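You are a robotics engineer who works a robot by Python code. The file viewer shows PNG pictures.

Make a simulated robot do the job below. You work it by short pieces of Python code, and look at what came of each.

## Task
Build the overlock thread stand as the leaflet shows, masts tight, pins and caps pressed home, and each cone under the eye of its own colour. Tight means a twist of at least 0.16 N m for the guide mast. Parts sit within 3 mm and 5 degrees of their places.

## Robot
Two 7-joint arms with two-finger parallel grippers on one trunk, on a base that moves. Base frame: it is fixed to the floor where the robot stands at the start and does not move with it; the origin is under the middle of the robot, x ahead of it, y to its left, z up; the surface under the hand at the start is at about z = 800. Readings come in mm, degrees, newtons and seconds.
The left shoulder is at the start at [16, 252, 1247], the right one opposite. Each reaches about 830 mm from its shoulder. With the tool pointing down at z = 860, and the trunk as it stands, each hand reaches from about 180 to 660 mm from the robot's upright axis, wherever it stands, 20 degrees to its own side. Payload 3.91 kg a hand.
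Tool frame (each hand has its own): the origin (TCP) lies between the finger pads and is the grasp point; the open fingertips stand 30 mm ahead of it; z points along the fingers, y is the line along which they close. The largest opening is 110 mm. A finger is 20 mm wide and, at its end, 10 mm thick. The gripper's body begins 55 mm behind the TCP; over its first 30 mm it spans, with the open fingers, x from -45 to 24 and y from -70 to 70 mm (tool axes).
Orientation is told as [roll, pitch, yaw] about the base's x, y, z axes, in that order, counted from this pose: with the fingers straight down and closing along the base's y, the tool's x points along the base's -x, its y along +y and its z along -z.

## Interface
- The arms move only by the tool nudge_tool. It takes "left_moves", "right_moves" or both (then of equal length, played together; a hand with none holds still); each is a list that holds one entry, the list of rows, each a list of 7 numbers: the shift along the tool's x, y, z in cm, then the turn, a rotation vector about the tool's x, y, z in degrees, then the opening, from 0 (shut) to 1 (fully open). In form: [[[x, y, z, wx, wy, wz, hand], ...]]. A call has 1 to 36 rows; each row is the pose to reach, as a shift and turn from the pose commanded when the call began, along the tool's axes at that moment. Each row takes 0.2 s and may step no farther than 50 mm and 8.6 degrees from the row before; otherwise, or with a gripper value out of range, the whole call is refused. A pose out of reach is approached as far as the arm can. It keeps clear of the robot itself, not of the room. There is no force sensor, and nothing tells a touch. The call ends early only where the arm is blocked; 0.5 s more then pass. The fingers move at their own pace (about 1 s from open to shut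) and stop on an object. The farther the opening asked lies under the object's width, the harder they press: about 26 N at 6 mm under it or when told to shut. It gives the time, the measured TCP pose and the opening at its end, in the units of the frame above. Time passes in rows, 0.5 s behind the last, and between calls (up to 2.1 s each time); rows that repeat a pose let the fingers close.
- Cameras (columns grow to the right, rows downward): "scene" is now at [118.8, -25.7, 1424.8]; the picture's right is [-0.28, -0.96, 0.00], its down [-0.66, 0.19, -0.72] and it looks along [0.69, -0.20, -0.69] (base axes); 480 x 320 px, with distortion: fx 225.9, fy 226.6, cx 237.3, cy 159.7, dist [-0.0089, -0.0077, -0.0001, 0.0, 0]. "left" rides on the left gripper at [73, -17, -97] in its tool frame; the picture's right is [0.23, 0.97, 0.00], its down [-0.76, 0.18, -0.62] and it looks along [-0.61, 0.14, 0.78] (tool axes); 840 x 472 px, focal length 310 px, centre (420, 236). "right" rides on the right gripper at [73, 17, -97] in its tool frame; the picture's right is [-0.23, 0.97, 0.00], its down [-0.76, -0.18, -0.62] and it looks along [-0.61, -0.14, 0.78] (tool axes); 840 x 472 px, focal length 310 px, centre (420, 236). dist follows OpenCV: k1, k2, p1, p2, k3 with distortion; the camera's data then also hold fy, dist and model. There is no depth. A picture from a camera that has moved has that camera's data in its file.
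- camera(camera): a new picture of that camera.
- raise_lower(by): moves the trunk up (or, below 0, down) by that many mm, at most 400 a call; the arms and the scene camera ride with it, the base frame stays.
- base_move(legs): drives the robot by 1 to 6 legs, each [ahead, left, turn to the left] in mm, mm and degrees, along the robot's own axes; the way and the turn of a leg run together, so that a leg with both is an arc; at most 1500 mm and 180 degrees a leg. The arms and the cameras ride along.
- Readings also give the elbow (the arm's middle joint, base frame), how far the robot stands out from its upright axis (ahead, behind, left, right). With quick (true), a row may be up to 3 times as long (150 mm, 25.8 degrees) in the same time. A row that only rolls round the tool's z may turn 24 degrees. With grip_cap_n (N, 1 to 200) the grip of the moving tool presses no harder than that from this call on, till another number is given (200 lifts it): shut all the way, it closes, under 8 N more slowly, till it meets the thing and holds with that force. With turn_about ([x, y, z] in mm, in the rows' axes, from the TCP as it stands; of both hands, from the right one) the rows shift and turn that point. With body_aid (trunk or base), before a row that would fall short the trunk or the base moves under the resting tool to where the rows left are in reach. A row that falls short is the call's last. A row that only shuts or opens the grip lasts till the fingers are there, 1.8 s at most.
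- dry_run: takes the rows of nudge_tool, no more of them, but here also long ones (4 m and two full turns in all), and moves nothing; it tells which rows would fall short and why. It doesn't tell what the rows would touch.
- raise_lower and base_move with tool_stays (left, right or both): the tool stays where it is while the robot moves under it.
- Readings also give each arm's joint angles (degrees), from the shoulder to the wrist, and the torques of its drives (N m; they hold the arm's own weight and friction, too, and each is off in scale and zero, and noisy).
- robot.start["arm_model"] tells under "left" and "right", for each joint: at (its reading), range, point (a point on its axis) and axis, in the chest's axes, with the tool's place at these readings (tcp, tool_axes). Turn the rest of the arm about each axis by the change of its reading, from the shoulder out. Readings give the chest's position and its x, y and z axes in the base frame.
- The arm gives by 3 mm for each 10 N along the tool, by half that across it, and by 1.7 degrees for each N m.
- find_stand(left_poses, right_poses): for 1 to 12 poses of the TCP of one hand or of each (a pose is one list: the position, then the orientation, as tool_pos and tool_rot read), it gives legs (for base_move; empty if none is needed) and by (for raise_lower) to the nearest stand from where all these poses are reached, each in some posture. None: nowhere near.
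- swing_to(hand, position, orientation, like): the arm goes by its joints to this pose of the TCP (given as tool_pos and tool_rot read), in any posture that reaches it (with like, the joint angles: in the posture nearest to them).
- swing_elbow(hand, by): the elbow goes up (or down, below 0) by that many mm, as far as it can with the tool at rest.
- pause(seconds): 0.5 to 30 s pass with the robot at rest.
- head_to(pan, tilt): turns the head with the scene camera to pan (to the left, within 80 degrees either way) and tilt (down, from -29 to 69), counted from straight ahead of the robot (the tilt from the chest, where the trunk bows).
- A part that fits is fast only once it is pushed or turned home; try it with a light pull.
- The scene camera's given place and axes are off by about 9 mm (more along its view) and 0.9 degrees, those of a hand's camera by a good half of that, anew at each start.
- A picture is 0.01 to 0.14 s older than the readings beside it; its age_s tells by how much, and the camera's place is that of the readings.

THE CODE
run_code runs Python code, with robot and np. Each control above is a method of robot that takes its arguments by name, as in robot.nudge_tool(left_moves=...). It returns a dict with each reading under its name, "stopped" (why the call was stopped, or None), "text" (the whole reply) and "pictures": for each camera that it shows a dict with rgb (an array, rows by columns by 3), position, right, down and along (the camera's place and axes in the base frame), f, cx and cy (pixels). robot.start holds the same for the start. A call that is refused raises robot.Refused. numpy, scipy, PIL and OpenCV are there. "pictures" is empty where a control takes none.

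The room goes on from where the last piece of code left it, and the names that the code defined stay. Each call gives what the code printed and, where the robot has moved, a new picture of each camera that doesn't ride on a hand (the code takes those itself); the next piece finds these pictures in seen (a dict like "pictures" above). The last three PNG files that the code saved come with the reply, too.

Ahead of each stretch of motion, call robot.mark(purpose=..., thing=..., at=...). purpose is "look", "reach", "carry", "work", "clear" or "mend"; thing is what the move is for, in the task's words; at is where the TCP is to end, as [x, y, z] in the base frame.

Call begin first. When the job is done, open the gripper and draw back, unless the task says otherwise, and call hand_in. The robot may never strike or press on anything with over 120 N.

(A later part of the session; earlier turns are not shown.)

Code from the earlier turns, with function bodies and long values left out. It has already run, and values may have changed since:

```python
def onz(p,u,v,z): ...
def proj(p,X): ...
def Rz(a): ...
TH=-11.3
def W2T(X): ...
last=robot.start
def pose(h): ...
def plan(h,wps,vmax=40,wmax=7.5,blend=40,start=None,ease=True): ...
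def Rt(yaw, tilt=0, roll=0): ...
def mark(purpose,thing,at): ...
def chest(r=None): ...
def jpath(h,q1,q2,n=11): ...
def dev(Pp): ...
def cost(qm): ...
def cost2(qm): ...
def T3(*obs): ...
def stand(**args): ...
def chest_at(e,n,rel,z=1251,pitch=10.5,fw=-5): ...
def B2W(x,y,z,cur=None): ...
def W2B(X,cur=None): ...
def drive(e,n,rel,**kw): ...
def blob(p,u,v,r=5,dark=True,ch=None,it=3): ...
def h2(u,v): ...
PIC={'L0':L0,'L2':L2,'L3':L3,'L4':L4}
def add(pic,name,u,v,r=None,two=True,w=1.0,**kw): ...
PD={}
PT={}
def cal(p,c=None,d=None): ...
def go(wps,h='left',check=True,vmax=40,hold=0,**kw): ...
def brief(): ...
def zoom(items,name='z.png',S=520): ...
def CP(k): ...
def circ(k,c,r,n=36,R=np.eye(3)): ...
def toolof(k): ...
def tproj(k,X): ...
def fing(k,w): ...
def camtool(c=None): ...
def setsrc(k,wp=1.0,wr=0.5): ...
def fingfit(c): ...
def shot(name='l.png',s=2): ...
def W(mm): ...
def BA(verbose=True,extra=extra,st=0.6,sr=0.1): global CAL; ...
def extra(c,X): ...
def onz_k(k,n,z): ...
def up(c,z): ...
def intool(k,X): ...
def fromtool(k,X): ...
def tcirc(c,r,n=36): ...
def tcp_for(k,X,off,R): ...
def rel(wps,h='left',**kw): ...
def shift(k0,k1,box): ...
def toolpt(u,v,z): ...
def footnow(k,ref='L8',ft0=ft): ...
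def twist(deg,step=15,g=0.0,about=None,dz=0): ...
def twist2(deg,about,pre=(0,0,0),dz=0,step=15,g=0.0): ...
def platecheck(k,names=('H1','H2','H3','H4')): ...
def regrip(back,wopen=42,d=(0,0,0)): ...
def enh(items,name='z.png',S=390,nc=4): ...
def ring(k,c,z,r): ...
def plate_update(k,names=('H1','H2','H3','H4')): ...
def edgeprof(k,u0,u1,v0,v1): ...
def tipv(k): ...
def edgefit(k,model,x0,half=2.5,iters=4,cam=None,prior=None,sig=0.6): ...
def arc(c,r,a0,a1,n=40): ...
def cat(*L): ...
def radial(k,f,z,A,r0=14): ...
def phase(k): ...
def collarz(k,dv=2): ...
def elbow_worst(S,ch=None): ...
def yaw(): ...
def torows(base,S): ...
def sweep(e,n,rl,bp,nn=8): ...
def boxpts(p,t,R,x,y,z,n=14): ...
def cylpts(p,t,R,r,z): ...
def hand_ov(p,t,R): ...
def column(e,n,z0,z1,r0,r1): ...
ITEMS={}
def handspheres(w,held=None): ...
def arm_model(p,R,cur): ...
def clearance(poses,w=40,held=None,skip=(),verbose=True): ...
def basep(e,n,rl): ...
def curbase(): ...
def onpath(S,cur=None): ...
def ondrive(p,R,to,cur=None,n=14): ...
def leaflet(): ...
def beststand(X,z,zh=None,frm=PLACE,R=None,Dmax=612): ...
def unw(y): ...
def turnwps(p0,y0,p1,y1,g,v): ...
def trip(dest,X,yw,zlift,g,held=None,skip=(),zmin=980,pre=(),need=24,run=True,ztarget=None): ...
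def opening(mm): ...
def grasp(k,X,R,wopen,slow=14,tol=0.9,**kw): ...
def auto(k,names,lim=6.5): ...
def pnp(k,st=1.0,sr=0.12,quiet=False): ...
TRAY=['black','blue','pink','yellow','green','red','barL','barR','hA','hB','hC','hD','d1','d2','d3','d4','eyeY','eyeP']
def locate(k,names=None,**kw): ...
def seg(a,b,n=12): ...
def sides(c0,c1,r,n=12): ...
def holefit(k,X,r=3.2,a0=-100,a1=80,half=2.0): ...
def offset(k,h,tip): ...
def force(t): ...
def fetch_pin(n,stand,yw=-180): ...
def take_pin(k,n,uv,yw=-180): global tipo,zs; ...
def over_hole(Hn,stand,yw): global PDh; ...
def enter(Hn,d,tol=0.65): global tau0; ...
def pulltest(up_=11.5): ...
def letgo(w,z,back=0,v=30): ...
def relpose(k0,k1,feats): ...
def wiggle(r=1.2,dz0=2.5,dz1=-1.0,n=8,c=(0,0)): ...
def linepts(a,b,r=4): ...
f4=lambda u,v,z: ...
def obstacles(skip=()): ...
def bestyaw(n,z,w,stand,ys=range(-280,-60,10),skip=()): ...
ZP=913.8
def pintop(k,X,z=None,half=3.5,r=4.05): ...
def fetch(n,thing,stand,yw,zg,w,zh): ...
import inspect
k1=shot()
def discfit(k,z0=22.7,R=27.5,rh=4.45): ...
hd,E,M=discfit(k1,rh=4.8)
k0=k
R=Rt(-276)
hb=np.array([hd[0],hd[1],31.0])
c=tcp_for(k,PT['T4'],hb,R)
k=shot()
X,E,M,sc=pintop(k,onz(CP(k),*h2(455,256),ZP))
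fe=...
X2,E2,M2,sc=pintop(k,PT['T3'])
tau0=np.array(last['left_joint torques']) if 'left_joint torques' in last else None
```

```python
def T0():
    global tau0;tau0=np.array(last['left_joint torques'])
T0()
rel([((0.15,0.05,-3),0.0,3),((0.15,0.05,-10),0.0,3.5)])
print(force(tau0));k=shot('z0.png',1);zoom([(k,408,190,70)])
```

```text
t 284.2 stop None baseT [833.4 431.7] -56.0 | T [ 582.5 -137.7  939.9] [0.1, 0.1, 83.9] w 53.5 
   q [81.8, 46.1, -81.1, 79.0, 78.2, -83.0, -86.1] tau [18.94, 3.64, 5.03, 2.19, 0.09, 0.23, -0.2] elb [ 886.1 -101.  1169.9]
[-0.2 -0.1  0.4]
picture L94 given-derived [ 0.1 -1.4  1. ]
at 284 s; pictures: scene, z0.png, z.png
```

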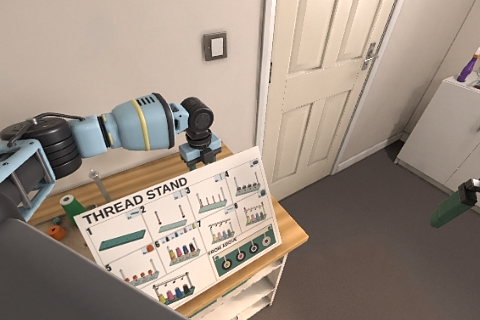

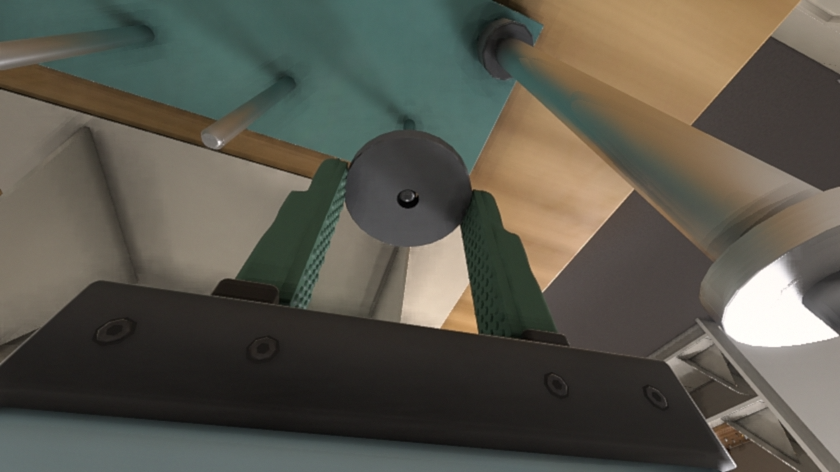

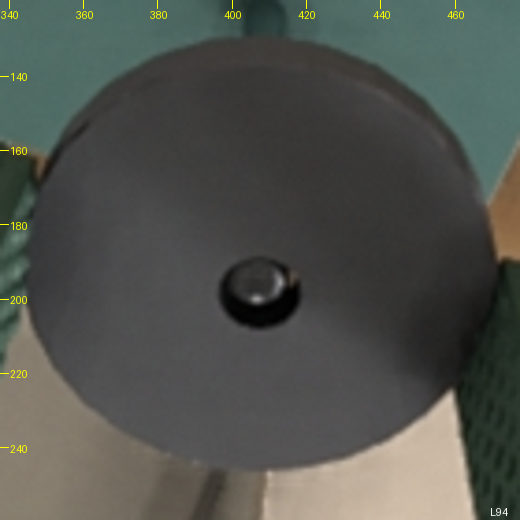

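```python
z=pose('left')[0][2]
rel([((0.2,0.4,-60),0.0,15),((0.3,0.5,862.5-z),0.0,8)])
k=shot('z0.png',1);print(np.array(last['left_joint torques'])-tau0)
```

```text
t 286.1 stop None baseT [833.4 431.7] -56.0 | T [ 586.  -136.5  863.6] [0.2, 0.0, 83.9] w 53.5 
   q [74.7, 42.8, -82.0, 72.4, 74.9, -75.1, -88.5] tau [17.2, 5.61, 4.63, 2.21, 0.04, -0.04, -0.23] elb [ 879.5  -91.5 1139.1]
picture L95 given-derived [-0.1 -0.3  0.1]
[-1.2  1.9 -0.7  0.3 -0.1 -0.2 -0.1]
at 286 s; pictures: scene, z0.png
```

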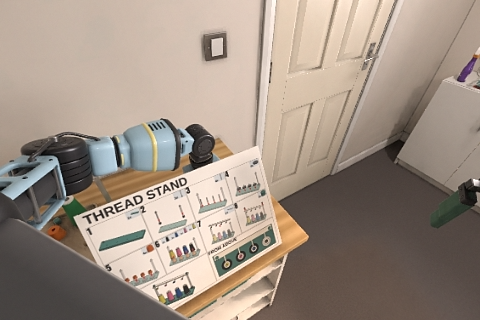

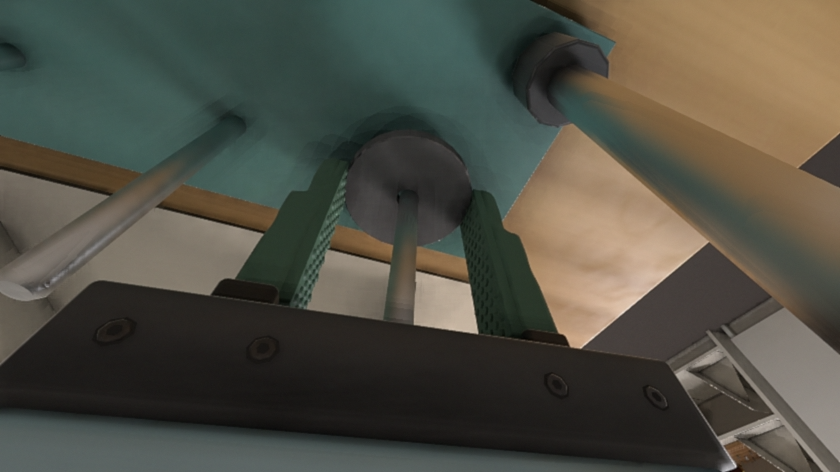

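```python
def chk(X,z,yw,stand,w,held=None,skip=()):
    b=basep(*stand);return clearance([(up(X,zz),Rt(yw),b) for zz in np.arange(z,z+200,20)],w,held,skip)
for n,sts in (('H3',[(880,432,-54),(895,432,-52)]),('H2',[(890,432,-50),(895,432,-46)]),('H1',[(890,432,-50),(895,432,-42)])):
    for st in sts:
        for yw in (-300,-281,-255,-230,-216,-190,-165):
            print(n,st,yw,end=' ');chk(PT[n],862,yw,st,66,None,['P'+n[1]])
```

```text
H3 (880, 432, -54) -300 clear [('body/P4', 19), ('body/P2', 19), ('finger/P4', 25), ('finger/P2', 25), ('forearm/leaflet', 32)] reach 501 538 q2 43 46
H3 (880, 432, -54) -281 clear [('body/P4', 22), ('body/P2', 22), ('finger/P4', 24), ('finger/P2', 24), ('forearm/leaflet', 32)] reach 501 538 q2 43 46
H3 (880, 432, -54) -255 clear [('body/P4', 22), ('body/P2', 22), ('body-/P4', 28), ('finger/P4', 29), ('finger/P2', 29)] reach 501 538 q2 43 46
H3 (880, 432, -54) -230 clear [('body-/P4', 23), ('forearm/leaflet', 32), ('cam/P2', 35), ('body/P4', 37), ('body/P2', 37)] reach 501 538 q2 43 46
H3 (880, 432, -54) -216 clear [('body-/P4', 27), ('cam/P2', 27), ('forearm/leaflet', 32), ('body/P4', 46), ('body/P2', 47)] reach 501 538 q2 43 46
H3 (880, 432, -54) -190 clear [('cam/P2', 29), ('forearm/leaflet', 32), ('body-/P4', 34), ('body/P4', 53), ('body/P2', 53)] reach 501 538 q2 43 46
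H3 (880, 432, -54) -165 clear [('body-/P4', 26), ('forearm/leaflet', 32), ('cam/leaflet', 35), ('body/P4', 44), ('body/P2', 45)] reach 501 538 q2 43 46
H3 (895, 432, -52) -300 clear [('body/P4', 19), ('body/P2', 19), ('finger/P4', 25), ('finger/P2', 25), ('forearm/leaflet', 27)] reach 520 556 q2 36 40
H3 (895, 432, -52) -281 clear [('body/P4', 22), ('body/P2', 22), ('finger/P4', 24), ('finger/P2', 24), ('forearm/leaflet', 27)] reach 520 556 q2 36 40
H3 (895, 432, -52) -255 clear [('body/P4', 22), ('body/P2', 22), ('forearm/leaflet', 27), ('body-/P4', 28), ('finger/P4', 29)] reach 520 556 q2 36 40
H3 (895, 432, -52) -230 clear [('body-/P4', 23), ('forearm/leaflet', 27), ('cam/P2', 35), ('body/P4', 37), ('body/P2', 37)] reach 520 556 q2 36 40
H3 (895, 432, -52) -216 clear [('forearm/leaflet', 27), ('body-/P4', 27), ('cam/P2', 27), ('body/P4', 46), ('body/P2', 47)] reach 520 556 q2 36 40
H3 (895, 432, -52) -190 clear [('forearm/leaflet', 27), ('cam/P2', 29), ('body-/P4', 34), ('body/P4', 53), ('body/P2', 53)] reach 520 556 q2 36 40
H3 (895, 432, -52) -165 clear [('body-/P4', 26), ('forearm/leaflet', 27), ('cam/leaflet', 35), ('body/P4', 44), ('body/P2', 45)] reach 520 556 q2 36 40
H2 (890, 432, -50) -300 clear [('body/P1', 19), ('body/P3', 19), ('finger/P1', 25), ('finger/P3', 25), ('forearm/leaflet', 31)] reach 473 512 q2 48 52
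H2 (890, 432, -50) -281 clear [('body/P1', 22), ('body/P3', 22), ('finger/P1', 24), ('finger/P3', 24), ('forearm/leaflet', 31)] reach 473 512 q2 48 52
H2 (890, 432, -50) -255 clear [('body/P1', 22), ('body/P3', 22), ('cam/sL', 26), ('body-/P3', 29), ('finger/P1', 29)] reach 473 512 q2 48 52
H2 (890, 432, -50) -230 clear [('cam/sL', 12), ('body-/P3', 23), ('forearm/leaflet', 31), ('body/P1', 37), ('body/P3', 37)] reach 473 512 q2 48 52
H2 (890, 432, -50) -216 clear [('cam/sL', 20), ('body-/P3', 28), ('forearm/leaflet', 31), ('body/P1', 47), ('body/P3', 47)] reach 473 512 q2 48 52
H2 (890, 432, -50) -190 clear [('cam/P1', 29), ('forearm/leaflet', 31), ('body-/P3', 34), ('body/P1', 53), ('body/P3', 53)] reach 473 512 q2 48 52
H2 (890, 432, -50) -165 clear [('body-/P3', 26), ('forearm/leaflet', 31), ('cam/leaflet', 36), ('body/P1', 45), ('body/P3', 45)] reach 473 512 q2 48 52
H2 (895, 432, -46) -300 clear [('body/P1', 19), ('body/P3', 19), ('finger/P1', 25), ('finger/P3', 25), ('forearm/leaflet', 26)] reach 493 530 q2 41 44
H2 (895, 432, -46) -281 clear [('body/P1', 22), ('body/P3', 22), ('finger/P1', 24), ('finger/P3', 24), ('forearm/leaflet', 26)] reach 493 530 q2 41 44
H2 (895, 432, -46) -255 clear [('body/P1', 22), ('body/P3', 22), ('cam/sL', 26), ('forearm/leaflet', 26), ('body-/P3', 29)] reach 493 530 q2 41 44
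H2 (895, 432, -46) -230 clear [('cam/sL', 12), ('body-/P3', 23), ('forearm/leaflet', 26), ('body/P1', 37), ('body/P3', 37)] reach 493 530 q2 41 44
H2 (895, 432, -46) -216 clear [('cam/sL', 20), ('forearm/leaflet', 26), ('body-/P3', 28), ('body/P1', 47), ('body/P3', 47)] reach 493 530 q2 41 44
H2 (895, 432, -46) -190 clear [('forearm/leaflet', 26), ('cam/P1', 29), ('body-/P3', 34), ('body/P1', 53), ('body/P3', 53)] reach 493 530 q2 41 44
H2 (895, 432, -46) -165 clear [('forearm/leaflet', 26), ('body-/P3', 26), ('cam/leaflet', 36), ('body/P1', 45), ('body/P3', 45)] reach 493 530 q2 41 44
H1 (890, 432, -50) -300 clear [('cam/sL', 10), ('body/sL', 12), ('wrist/sL', 17), ('body/P2', 19), ('neck/sL', 22)] reach 428 471 q2 62 65
H1 (890, 432, -50) -281 clear [('cam/sL', -14), ('wrist/sL', 17), ('neck/sL', 22), ('body/P2', 22), ('finger/P2', 24)] reach 428 471 q2 62 65
H1 (890, 432, -50) -255 clear [('cam/sL', -21), ('wrist/sL', 17), ('body/P2', 22), ('neck/sL', 22), ('body-/P2', 28)] reach 428 471 q2 62 65
H1 (890, 432, -50) -230 clear [('cam/sL', 9), ('wrist/sL', 17), ('neck/sL', 22), ('body-/P2', 23), ('body/sL', 30)] reach 428 471 q2 62 65
H1 (890, 432, -50) -216 clear [('wrist/sL', 17), ('body/sL', 21), ('neck/sL', 22), ('cam/sL', 26), ('body-/P2', 28)] reach 428 471 q2 62 65
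H1 (890, 432, -50) -190 clear [('body/sL', 3), ('finger/sL', 14), ('wrist/sL', 17), ('neck/sL', 22), ('body-/P2', 34)] reach 428 471 q2 62 65
H1 (890, 432, -50) -165 clear [('body/sL', 2), ('finger/sL', 8), ('wrist/sL', 17), ('neck/sL', 22), ('body-/P2', 26)] reach 428 471 q2 62 65
H1 (895, 432, -42) -300 clear [('cam/sL', 10), ('body/sL', 12), ('wrist/sL', 17), ('body/P2', 19), ('neck/sL', 22)] reach 464 504 q2 48 51
H1 (895, 432, -42) -281 clear [('cam/sL', -14), ('wrist/sL', 17), ('neck/sL', 22), ('body/P2', 22), ('finger/P2', 24)] reach 464 504 q2 48 51
H1 (895, 432, -42) -255 clear [('cam/sL', -21), ('wrist/sL', 17), ('body/P2', 22), ('neck/sL', 22), ('body-/P2', 28)] reach 464 504 q2 48 51
H1 (895, 432, -42) -230 clear [('cam/sL', 9), ('wrist/sL', 17), ('neck/sL', 22), ('body-/P2', 23), ('forearm/leaflet', 30)] reach 464 504 q2 48 51
H1 (895, 432, -42) -216 clear [('wrist/sL', 17), ('body/sL', 21), ('neck/sL', 22), ('cam/sL', 26), ('body-/P2', 28)] reach 464 504 q2 48 51
H1 (895, 432, -42) -190 clear [('body/sL', 3), ('finger/sL', 14), ('wrist/sL', 17), ('neck/sL', 22), ('forearm/leaflet', 30)] reach 464 504 q2 48 51
H1 (895, 432, -42) -165 clear [('body/sL', 2), ('finger/sL', 8), ('wrist/sL', 17), ('neck/sL', 22), ('body-/P2', 26)] reach 464 504 q2 48 51
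at 286 s; pictures: none, as the robot has not moved
```

```python
mark('clear','grey disc on the right-hand pin',up(PT['H4'],975))
letgo(66,975)
k=shot('z0.png',1)
ITEMS['D4']=np.array([*W2T(PT['H4'])[:2],820,828,27.5,27.5])
zoom([(k,*proj(CP(k),up(PT['H4'],827.6)),60,[circ(k,up(PT['H4'],827.6),27.5),circ(k,up(PT['H4'],819.6),27.5)])])
```

```text
t 288.2 stop None baseT [833.4 431.7] -56.0 | T [ 584.4 -138.3  976.6] [0.0, -0.4, 83.8] w 66.4 
   q [84.1, 47.3, -79.1, 81.1, 79.8, -87.3, -85.7] tau [18.97, 3.85, 5.66, 1.37, 0.11, 0.08, -0.28] elb [ 892.6 -107.  1189.5]
picture L96 given-derived [ 0.6 -0.3 -0.7]
at 288 s; pictures: scene, z0.png, z.png
```

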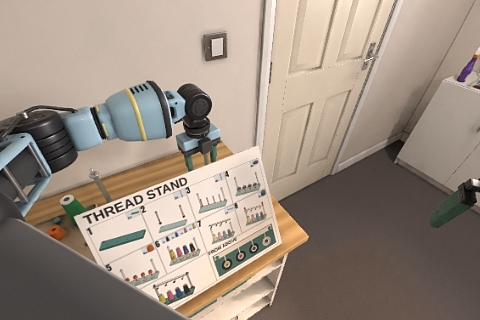

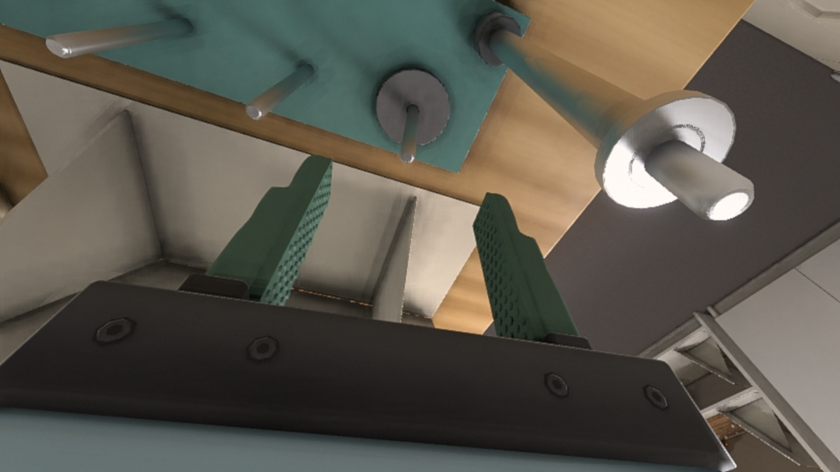

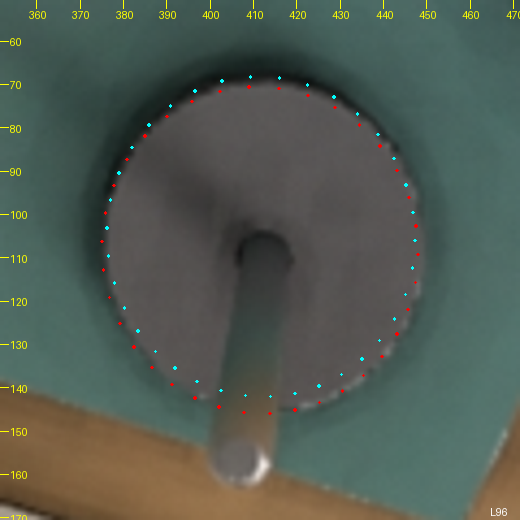

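```python
bestyaw('d3',839,66,(895,432,-39),ys=range(-290,-200,10))
k=fetch('d3','grey disc',(895,432,-39),-255,838.6,66,885)
```

```text
d3 [(13, -290), (11, -280), (11, -270), (14, -260), (15, -250), (11, -240), (6, -230), (5, -220), (4, -210)]
Traceback (most recent call last):
  File "code133", line 2, in <module>
    k=fetch('d3','grey disc',(895,432,-39),-255,838.6,66,885)
  File "code119", line 4, in fetch
    trip(stand,PT[n],yw,pose('left')[0][2]+1,W(w),zmin=1000)
    ~~~~^^^^^^^^^^^^^^^^^^^^^^^^^^^^^^^^^^^^^^^^^^^^^^^^^^^^
  File "code80", line 19, in trip
    else: raise RuntimeError('no clear way')
          ^^^^^^^^^^^^^^^^^^^^^^^^^^^^^^^^^^
RuntimeError: no clear way
at 288 s; pictures: none, as the robot has not moved
```

```python
def fetch(n,thing,stand,yw,zg,w,zh,zlift=None,zmin=1000,skip=(),need=24):
    mark('reach',thing,up(PT[n],zg))
    trip(stand,PT[n],yw,zlift or pose('left')[0][2]+1,W(w),zmin=zmin,need=need)
    R=Rt(yw);wps=[(up(PT[n],zh+20),R,W(w),40),(up(PT[n],zh),R,W(w),10)]
    c=clearance(onpath(plan('left',wps+[(up(PT[n],zg),R,W(w),10)])),w,skip=[n,*skip])
    if c<5: raise RuntimeError('tight')
    go(wps);k=shot();locate(k);print(n,'in tool',intool(k,PT[n]));return k
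for zl in (1010,1030,1050):
    try: trip((895,432,-39),PT['d3'],-255,zl,W(66),zmin=1000,run=False);print(zl);break
    except RuntimeError as ex: print(zl,ex)
k=fetch('d3','grey disc',(895,432,-39),-255,838.6,66,885,zlift=zl)
```

```text
1010 no clear way
1030 no clear way
1050 no clear way
Traceback (most recent call last):
  File "code134", line 11, in <module>
    k=fetch('d3','grey disc',(895,432,-39),-255,838.6,66,885,zlift=zl)
  File "code134", line 3, in fetch
    trip(stand,PT[n],yw,zlift or pose('left')[0][2]+1,W(w),zmin=zmin,need=need)
    ~~~~^^^^^^^^^^^^^^^^^^^^^^^^^^^^^^^^^^^^^^^^^^^^^^^^^^^^^^^^^^^^^^^^^^^^^^^
  File "code80", line 19, in trip
    else: raise RuntimeError('no clear way')
          ^^^^^^^^^^^^^^^^^^^^^^^^^^^^^^^^^^
RuntimeError: no clear way
at 288 s; pictures: none, as the robot has not moved
```

```python
def dbg(dest,X,yw,zlift,g,z,held=None,skip=()):
    to=basep(*dest);cur=curbase();p,R=pose('left');y0=unw(yaw());bp=W2B(X,to);y1=yw-(to[2]-cur[2]);w=g*110 if not held else 2*held[2]
    a=up(p,zlift);b=B2W(bp[0],bp[1],z);wps=[(a,R,g,35)]
    m=a+(b-a)*[.25,.25,.6];wps+=turnwps(a,y0,m,y0+(y1-y0)*.35,g,42)+turnwps(m,y0+(y1-y0)*.35,b,y1,g,42)
    S=plan('left',wps);S2=[s for s in S if s[0][2]>=zlift-1];print(z,W2T(b),y0,y1)
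    clearance(ondrive(b,Rt(y1),to),w,held,skip);clearance(onpath(S2),w,held,skip)
for z in (1080,1120,1200): dbg((895,432,-39),PT['d3'],-255,1030,W(66),z)
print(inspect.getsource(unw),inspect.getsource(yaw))
```

```text
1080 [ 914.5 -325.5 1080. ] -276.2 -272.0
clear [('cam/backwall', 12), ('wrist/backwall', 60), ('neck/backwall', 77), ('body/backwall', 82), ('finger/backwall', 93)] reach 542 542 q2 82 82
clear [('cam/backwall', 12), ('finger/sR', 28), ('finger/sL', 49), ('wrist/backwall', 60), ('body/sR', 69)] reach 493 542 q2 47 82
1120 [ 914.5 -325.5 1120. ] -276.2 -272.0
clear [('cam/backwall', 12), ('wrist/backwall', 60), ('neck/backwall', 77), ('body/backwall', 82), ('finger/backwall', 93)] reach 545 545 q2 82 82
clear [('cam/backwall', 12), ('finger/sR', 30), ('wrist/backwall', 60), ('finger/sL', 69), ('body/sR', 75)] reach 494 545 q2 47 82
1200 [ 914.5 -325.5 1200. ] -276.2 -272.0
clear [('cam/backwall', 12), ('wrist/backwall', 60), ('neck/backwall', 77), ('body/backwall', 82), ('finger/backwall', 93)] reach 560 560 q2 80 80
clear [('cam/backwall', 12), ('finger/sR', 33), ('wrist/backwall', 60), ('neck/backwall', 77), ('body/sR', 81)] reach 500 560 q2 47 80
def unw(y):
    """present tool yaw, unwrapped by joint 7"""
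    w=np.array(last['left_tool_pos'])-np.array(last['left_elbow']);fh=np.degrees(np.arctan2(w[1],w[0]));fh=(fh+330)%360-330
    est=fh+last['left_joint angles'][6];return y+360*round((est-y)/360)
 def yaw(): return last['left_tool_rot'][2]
at 288 s; pictures: none, as the robot has not moved
```

```python
def fetch(n,thing,stand,yw,zg,w,zh,zlift=None,zmin=1000,skip=(),need=24,via=(0,0),zin=None):
    mark('reach',thing,up(PT[n],zg))
    trip(stand,PT[n]+Rz(TH)@[via[0],via[1],0],yw,zlift or pose('left')[0][2]+1,W(w),zmin=zmin,need=need)
    R=Rt(yw);wps=([(up(PT[n],zin or 985),R,W(w),40)] if any(via) else [])+[(up(PT[n],zh+20),R,W(w),40),(up(PT[n],zh),R,W(w),10)]
    c=clearance(onpath(plan('left',wps+[(up(PT[n],zg),R,W(w),10)])),w,skip=[n,*skip])
    if c<5: raise RuntimeError('tight')
    go(wps);k=shot();locate(k);print(n,'in tool',intool(k,PT[n]));return k
k=fetch('d3','grey disc',(895,432,-39),-255,838.6,66,885,zlift=1020,via=(0,45))
```

```text
transit z 1080 T [ 927.6 -282.4 1080. ] yaw -276 -272
clear [('finger/sL', 23), ('finger/sR', 32), ('cam/backwall', 56), ('body/sR', 59), ('elbow/endwall', 67)] reach 471 518 q2 44 90
t 291.0 stop None baseT [833.4 431.7] -56.0 | T [ 928.6 -279.  1077.5] [0.0, 0.4, 88.0] w 66.4 
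   q [84.1, 95.2, -71.8, 90.1, 91.2, -91.6, -119.5] tau [6.32, 6.04, 5.95, 0.85, 0.2, 0.25, -0.23] elb [1149.9  -61.6 1262.9]
t 292.7 stop None baseT [895.5 437.9] -39.0 | T [1196.1 -218.4 1078.8] [0.0, 0.5, 105.3] w 66.4 
   q [84.1, 95.1, -71.8, 90.1, 91.0, -91.7, -119.3] tau [6.85, 6.06, 6.07, 0.4, 0.16, 0.29, -0.33] elb [1342.    51.2 1255.9]
clear [('body/red', 17), ('finger/rim', 17), ('finger/red', 22), ('cam/red', 27), ('neck/red', 50)] reach 505 590 q2 75 89
t 294.9 stop None baseT [895.5 437.9] -39.0 | T [1194.1 -268.6  883.9] [-0.1, 0.0, 105.1] w 66.4 
   q [66.3, 78.7, -80.4, 65.7, 94.1, -65.6, -129.3] tau [9.32, 10.24, 4.56, -0.04, 0.23, 0.26, -0.26] elb [1283.8   -2.3 1199.9]
picture L97 given-derived [ 1.8 -0.6  1.1]
pnp L97 ['barL', 'd1', 'd3'] [-0.22, 0.43, 0.62, -0.01, -0.0, -0.09] maxres 0.2
d3 in tool [ 0.1  0.  69.5]
at 295 s; pictures: scene, l.png
```

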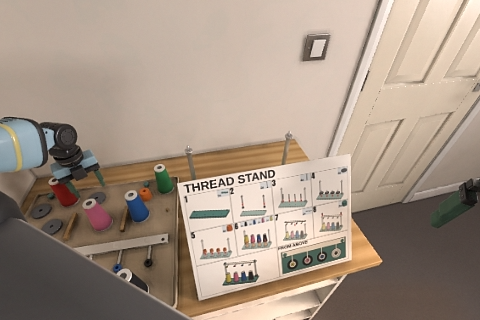

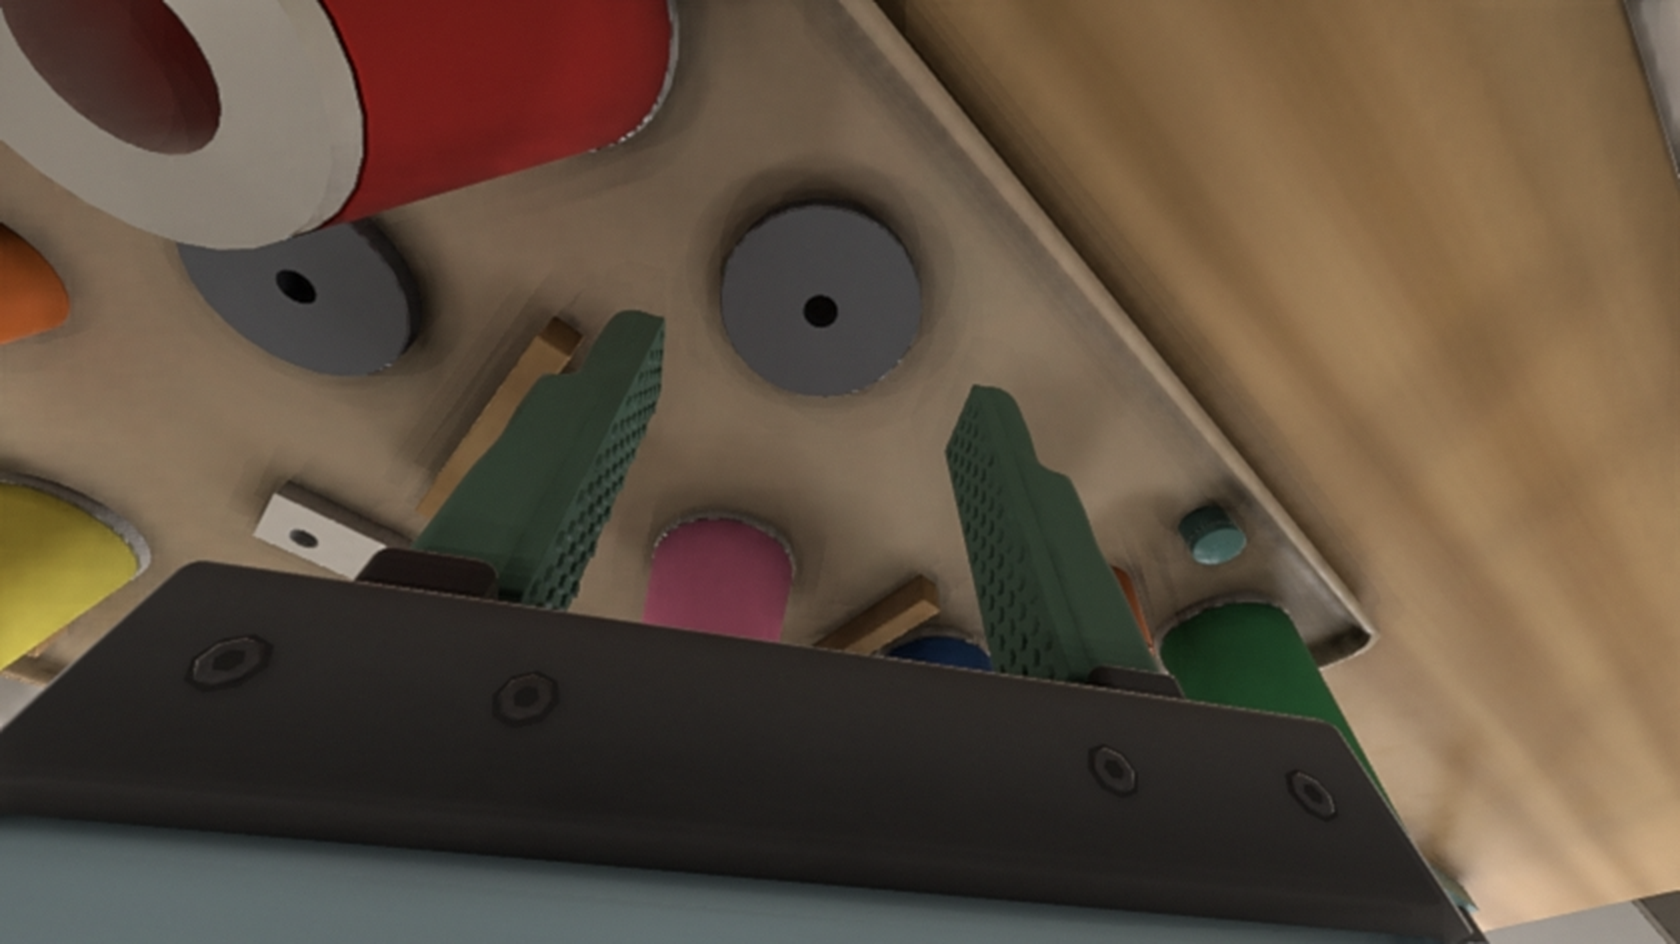

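```python
def takedisc(n,k,yw,w=66):
    global hd,k1
    grasp(k,up(PT[n],838.6),Rt(yw),w)
    k1=shot('z1.png',1);z0=intool(k1,PT[n])[2]
    hd,E,M=discfit(k1,z0=0.5*(z0+23.3),rh=4.8);print('disc in hand',hd,z0,'w',last['left_width'])
    if not 52<last['left_width']<55.5 or np.linalg.norm(hd[:2])>4: raise RuntimeError('grip?')
    del ITEMS[n];TRAY.remove(n)
def overpin(i,stand,yw,thing,held,zh,zend,zlift=930,zmin=1025,via=(0,0),skip=()):
    n='H%d'%i;mark('carry',thing,up(PT[n],zend))
    trip(stand,PT[n]+Rz(TH)@[via[0],via[1],0],yw,zlift,0.0,held=held,zmin=zmin)
    R=Rt(yw);wps=[(up(PT[n],zh+20),R,0.0,40),(up(PT[n],zh),R,0.0,10)]
    c=clearance(onpath(plan('left',wps+[(up(PT[n],zend),R,0.0,20)])),2*held[2],held,skip=['P%d'%i,'D%d'%i,*skip])
    if c<8: raise RuntimeError('tight')
    go(wps);return shot()
takedisc('d3',k,-255)
k=overpin(3,(880,432,-54),-270,'grey disc onto the second pin from the right',(22,31,28,28),1038,863)
```

```text
t 296.2 stop None baseT [895.5 437.9] -39.0 | T [1194.8 -269.3  838.9] [-0.1, 0.0, 105.1] w 66.4 
   q [64.9, 73.8, -85.1, 58.6, 97.5, -60.0, -132.5] tau [10.4, 10.86, 3.87, -0.74, 0.07, 0.14, -0.21] elb [1262.6  -11.8 1177.5]
off in tool [-0.8  0.3  0.9]
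t 297.2 stop None baseT [895.5 437.9] -39.0 | T [1194.8 -269.3  839. ] [-0.1, 0.1, 105.1] w 52.2 
   q [64.9, 73.8, -85.1, 58.6, 97.5, -60.0, -132.5] tau [10.5, 11.41, 3.21, -0.49, 0.15, 0.2, -0.18] elb [1262.6  -11.8 1177.5]
picture L98 given-derived [ 0.2 -0.5 -0.7]
disc in hand [-2.1 -0.1 24.1] 24.00650422939838 w 52.2
transit z 1100 T [ 835.  -168.9 1100. ] yaw -255 -255
clear [('held/sL', 22), ('finger/sL', 31), ('finger/red', 52), ('held/red', 56), ('held/pink', 64)] reach 486 553 q2 47 79
t 300.7 stop None baseT [895.5 437.9] -39.0 | T [ 836.  -165.8 1101.2] [0.3, -0.1, 105.0] w 52.2 
   q [94.6, 50.6, -73.7, 89.5, 86.1, -101.4, -76.8] tau [18.31, 2.25, 6.06, 1.59, 0.29, 0.19, -0.24] elb [1124.3  -69.8 1234.1]
t 302.3 stop None baseT [880.9 424.6] -54.1 | T [ 662.7 -134.7 1101.8] [0.4, -0.1, 89.6] w 52.2 
   q [94.6, 50.6, -73.7, 89.5, 86.1, -101.3, -76.8] tau [17.99, 1.33, 5.83, 1.39, 0.12, 0.01, -0.23] elb [ 965.6 -115.3 1232.5]
clear [('finger/D4', 18), ('body/P4', 20), ('body/P2', 20), ('held/D4', 25), ('finger/P4', 29)] reach 495 533 q2 43 47
t 303.6 stop None baseT [880.9 424.6] -54.1 | T [ 665.3 -137.6 1039.2] [-0.1, 0.1, 90.1] w 52.2 
   q [88.3, 51.2, -75.2, 89.8, 82.1, -95.3, -77.2] tau [17.92, 3.24, 5.84, 2.32, 0.06, 0.21, -0.22] elb [ 973.  -113.2 1206. ]
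picture L99 given-derived [ 2.1 -0.5  0. ]
at 304 s; pictures: scene, z1.png, l.png
```

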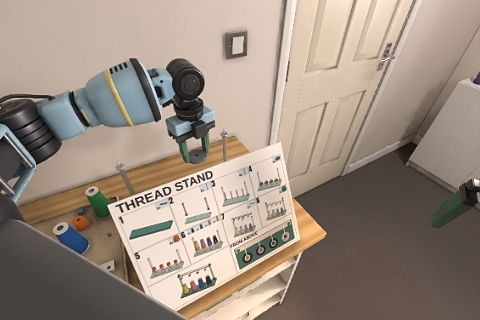

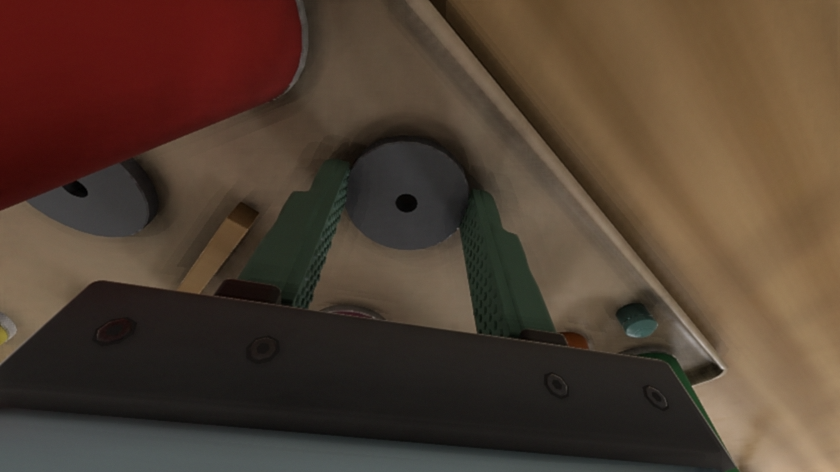

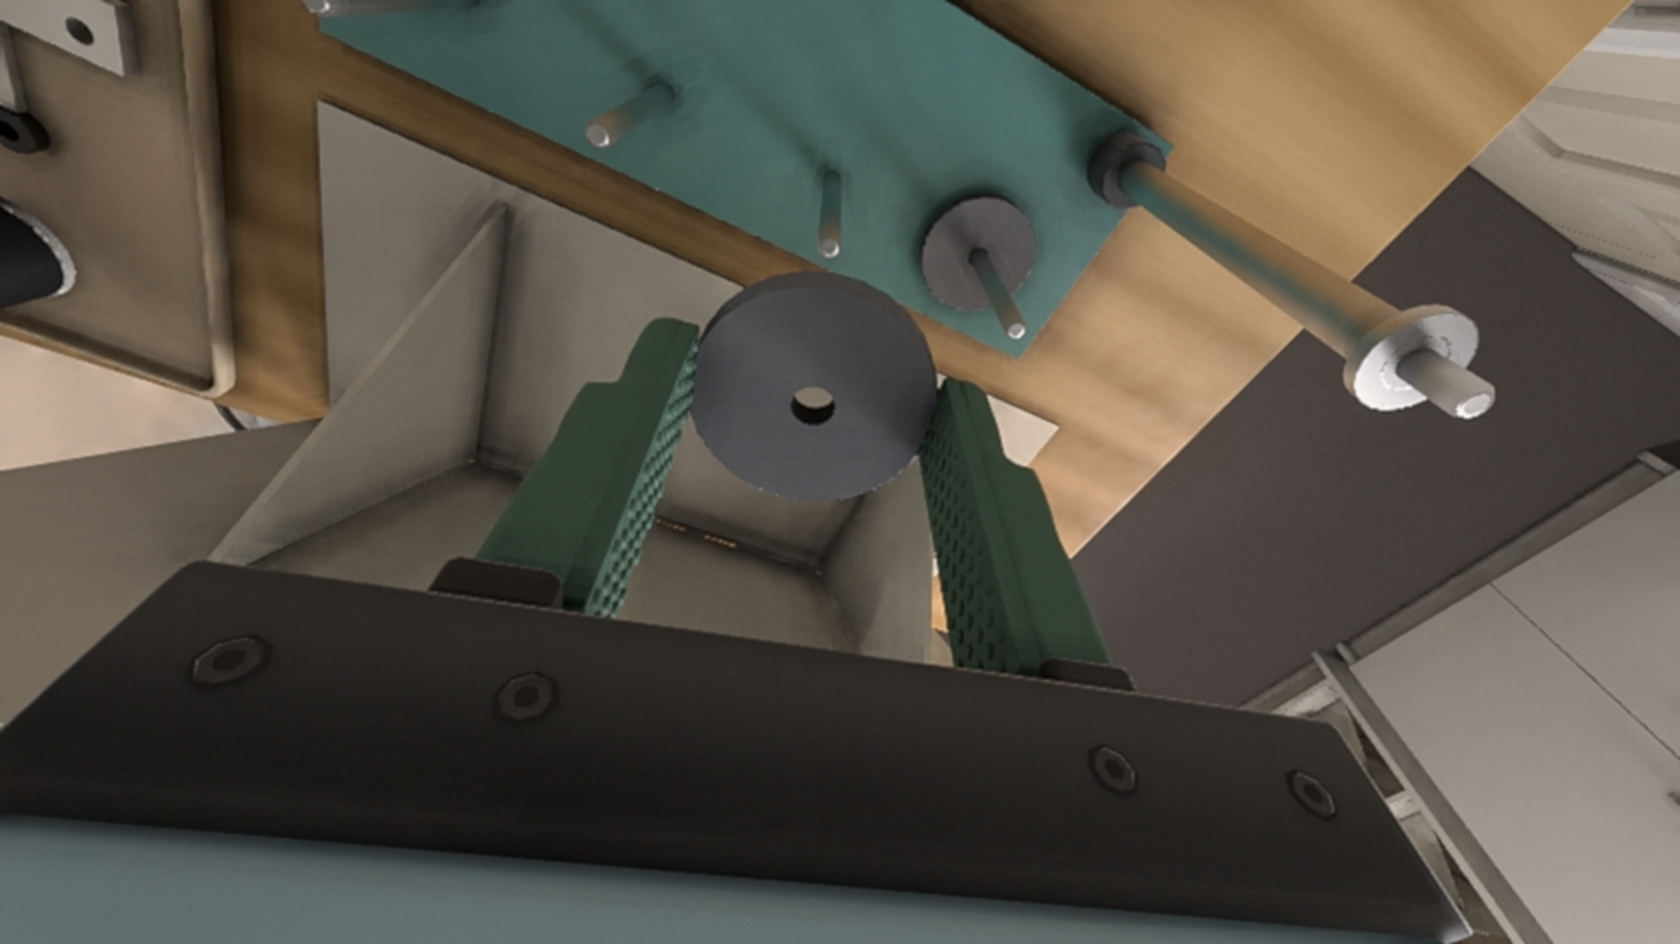

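```python
def tops(k,ids,show=True,upd_=True):
    its=[];o={}
    for i in ids:
        X0=PT.get('T%d'%i,up(PT['H%d'%i],ZP))
        best=max((pintop(k,X0+d) for d in ([0,0,0],[2,0,0],[-2,0,0],[0,2,0],[0,-2,0])),key=lambda b:b[3])
        X,E,M,sc=best;print('T%d'%i,W2T(X),'moved',W2T(X-X0),'score',round(sc,1),'tool',intool(k,X));o[i]=X
        its.append((k,*proj(CP(k),X),14,[E,M,circ(k,X,2.75,16)]))
        if upd_: PT['T%d'%i]=X
    if show: zoom(its,S=400)
    return o
tops(k,[2,3,4])
hd,E,M=discfit(k,z0=24.0,rh=4.8);print(hd)
x,E2,M2=edgefit(k,lambda x:cat(arc([x[0],x[1],24.0],x[2],115,245,30),arc([x[0],x[1],24.0],x[3],110,250,20)),[hd[0],hd[1],27.5,4.8],cam=camtool());print(x)
zoom([(k,408,190,70,[E,M,tcirc(hd,27.5),tcirc(hd+[0,0,8],27.5)])],'z2.png')
```

```text
T2 [ 742.7 -140.8  913.8] moved [-2.1 -1.1  0. ] score 16.6 tool [ 18.2 -75.  125.6]
T3 [ 663.8 -137.6  913.8] moved [-0.8  0.8  0. ] score 23.1 tool [ -0.5   1.7 125.4]
T4 [ 586.1 -139.   913.8] moved [ 1.9 -0.8  0. ] score 21.0 tool [-14.5  78.1 125.2]
[-1.7 -0.2 23.7]
[-2.1 -0.1 27.5  4.8]
at 304 s; pictures: z.png, z2.png
```

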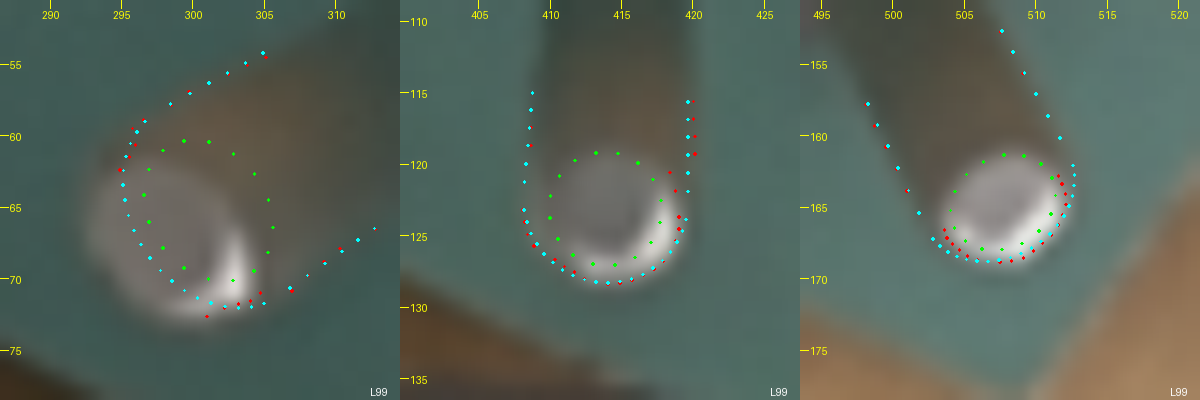

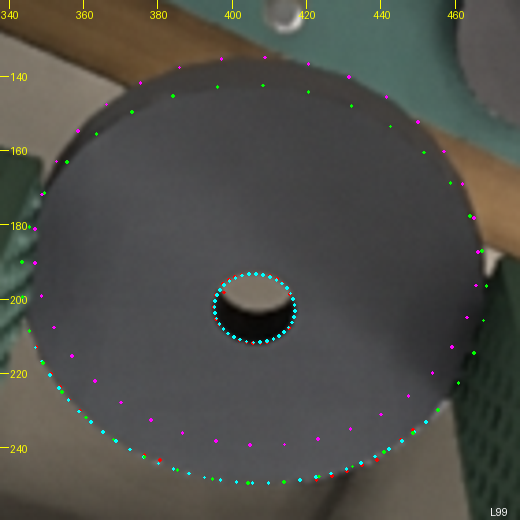

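```python
def chroma(k):
    kk=k+'c'
    a=PIC[k]['rgb'].astype(float);y=a.mean(2,keepdims=True)
    PIC[kk]=dict(PIC[k]);PIC[kk]['rgb']=np.clip(128+3*(a-y)*np.minimum(1,90/(y+1))+0.12*(np.minimum(y,110)-80),0,255)
    if k in PD: PD[kk]=PD[k]
    else: PD.pop(kk,None)
    return kk
def tops(k,ids,show=True,upd_=True,ch=True,its=None):
    it=[] if its is None else its;o={};kk=chroma(k) if ch else k
    for i in ids:
        X0=PT.get('T%d'%i,up(PT['H%d'%i],ZP));X1=up(PT['H%d'%i],ZP)
        best=max((pintop(kk,X1+d) for d in ([0,0,0],[2.5,0,0],[-2.5,0,0],[0,2.5,0],[0,-2.5,0])),key=lambda b:b[3])
        X,E,M,sc=best;print(k,'T%d'%i,W2T(X),'vs hole',W2T(X-X1)[:2],'score',round(sc,1),'tool',intool(k,X));o[i]=X
        it.append((k,*proj(CP(k),X),14,[E,M,circ(k,X,2.75,16)]))
        if upd_: PT['T%d'%i]=X
    if show: zoom(it,S=400)
    return o
its=[]
tops('L92',[2,3,4],0,0,its=its);tops('L96',[2,3,4],0,0,its=its);tops(k,[2,3,4],1,1,its=its)
```

```text
L92 T2 [ 744.8 -139.5  913.8] vs hole [0.2 0.2] score 25.1 tool [  16.7 -159.2  119.5]
L92 T3 [ 664.4 -138.2  913.8] vs hole [-0.2  0.2] score 27.0 tool [  8.2 -79.3 119.6]
L92 T4 [ 583.9 -138.2  913.8] vs hole [-0.8 -1. ] score 23.5 tool [  0.8   0.8 119.7]
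L96 T2 [ 745.8 -139.2  913.8] vs hole [1.2 0.4] score 16.0 tool [  15.8 -160.7   62.7]
L96 T3 [ 664.3 -137.9  913.8] vs hole [-0.3  0.5] score 23.6 tool [  7.2 -79.6  62.8]
L96 T4 [ 586.1 -139.3  913.8] vs hole [ 1.4 -2.1] score 19.3 tool [ 1.6 -1.6 62.8]
L99 T2 [ 744.2 -138.9  913.8] vs hole [-0.4  0.8] score 27.3 tool [ 16.6 -76.9 125.6]
L99 T3 [ 663.4 -137.3  913.8] vs hole [-1.2  1.1] score 28.2 tool [ -0.9   2.  125.4]
L99 T4 [ 585.7 -138.8  913.8] vs hole [ 0.9 -1.6] score 30.4 tool [-14.8  78.5 125.2]
at 304 s; pictures: z.png
```

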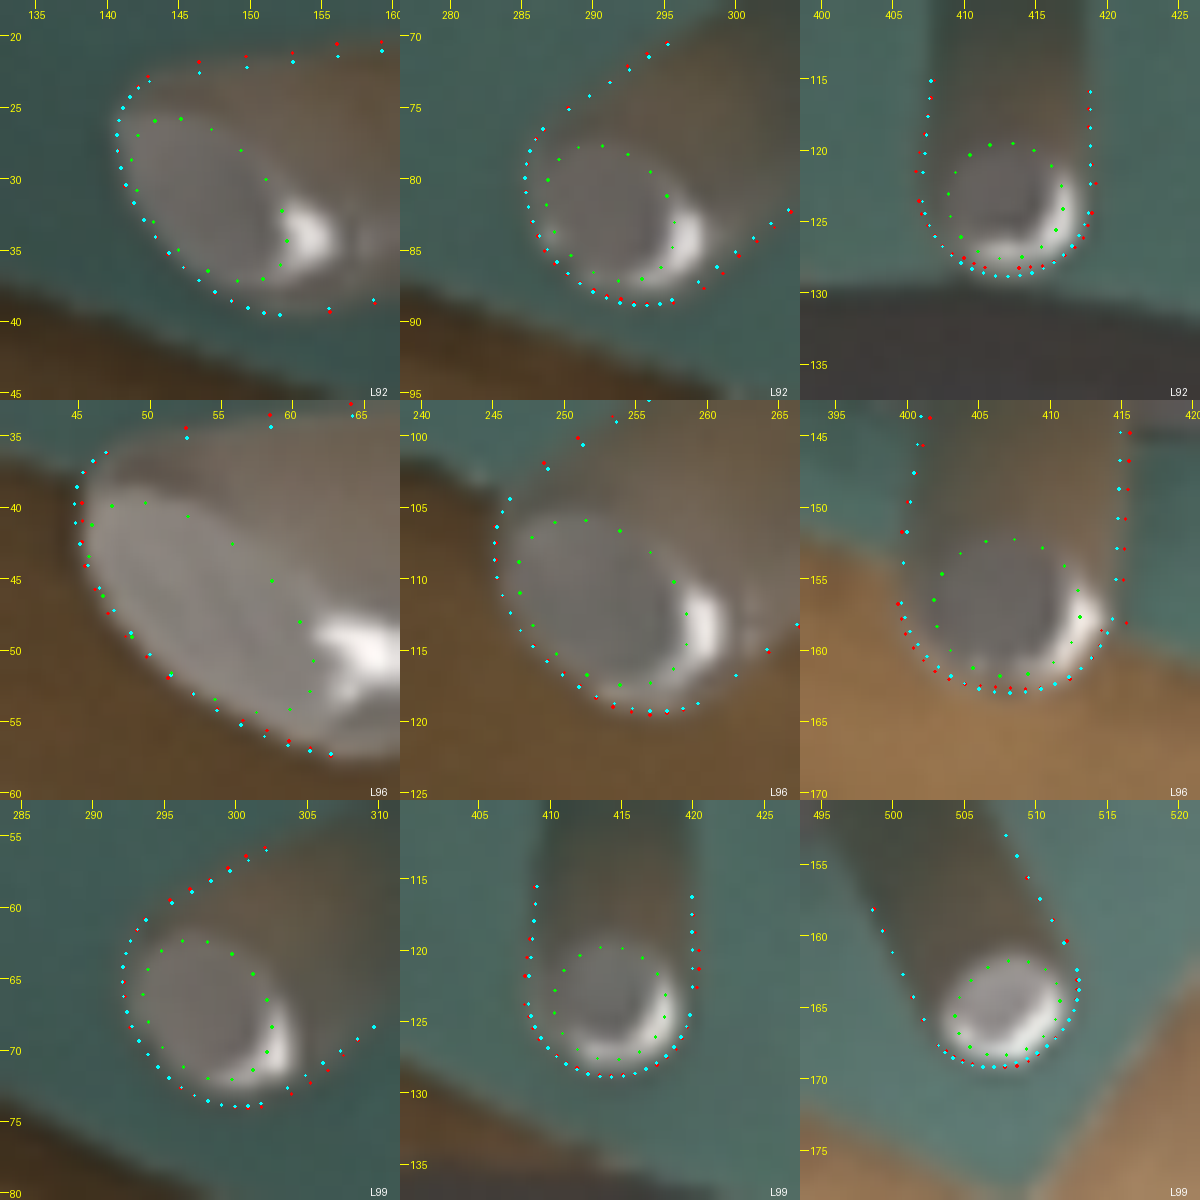

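```python
def above(k,i,hb,yw,gap=6):
    global k0
    k0=k;R=Rt(yw);c=tcp_for(k,PT['T%d'%i],hb,R)
    go([(c+[0,0,gap+16],R,0.0,28),(c+[0,0,gap],R,0.0,6)]);return shot()
def recheck(k,i,hb,nb,feats=()):
    """pose of k from neighbours' tips and patches of k0"""
    fe=[(*proj(CP(k0),PT['T%d'%j]),ZP,8) for j in nb]+list(feats)
    relpose(k0,k,fe)
    o=tops(k,nb,True,False);d=np.mean([o[j]-PT['T%d'%j] for j in nb],0)
    print('tips now-before',[W2T(o[j]-PT['T%d'%j])[:2] for j in nb])
    a=offset(k,intool(k,PT['T%d'%i]),hb);b=offset(k,intool(k,PT['T%d'%i]+d),hb);print('offset by patches',a,'by tips',b);return 0.5*(a+b)
hb=np.array([-1.9,-0.15,31.8])
k=above(k,3,hb,-270)
fe=[(*h2(1170,147),819.6,6),(*h2(1020,355),819.6,6),(*h2(1105,170),826,12),(*proj(CP(k0),PT['H2']),821,8),(*h2(960,225),827.6,14)]
o=recheck(k,3,hb,[2,4],fe)
```

```text
t 305.4 stop None baseT [880.9 424.6] -54.1 | T [ 663.4 -138.   951.4] [0.1, -0.1, 90.1] w 52.2 
   q [80.7, 49.4, -78.9, 85.6, 77.8, -84.9, -78.9] tau [17.65, 3.34, 5.46, 1.91, 0.14, 0.09, -0.16] elb [ 970.1 -106.8 1171.1]
picture L100 given-derived [ 1.6 -0.9  1.2]
relpose L100 6 [-1.31, -0.77, -1.7, 0.16, -0.44, 0.32] res 2.86
L100 T2 [ 744.2 -138.8  913.8] vs hole [-0.4  0.8] score 24.6 tool [ 16.6 -80.   36.3]
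code56:12: RuntimeWarning: invalid value encountered in divide
  w=np.clip(m/np.percentile(m,60),0,1)*((i>0)&(i<D.shape[1]-1))
Traceback (most recent call last):
  File "code139", line 12, in tops
    best=max((pintop(kk,X1+d) for d in ([0,0,0],[2.5,0,0],[-2.5,0,0],[0,2.5,0],[0,-2.5,0])),key=lambda b:b[3])
  File "code139", line 12, in <genexpr>
    best=max((pintop(kk,X1+d) for d in ([0,0,0],[2.5,0,0],[-2.5,0,0],[0,2.5,0],[0,-2.5,0])),key=lambda b:b[3])
              ~~~~~~^^^^^^^^^
  File "code118", line 10, in pintop
    x,E,M=edgefit(k,mod,np.array(X)[:2]+[dx,dy],half=2.2,iters=3)
          ~~~~~~~^^^^^^^^^^^^^^^^^^^^^^^^^^^^^^^^^^^^^^^^^^^^^^^^
  File "code56", line 14, in edgefit
    so=least_squares(f,x,loss='cauchy');x=so.x
ValueError: Residuals are not finite in the initial point.
at 305 s; pictures: scene, l.png
```

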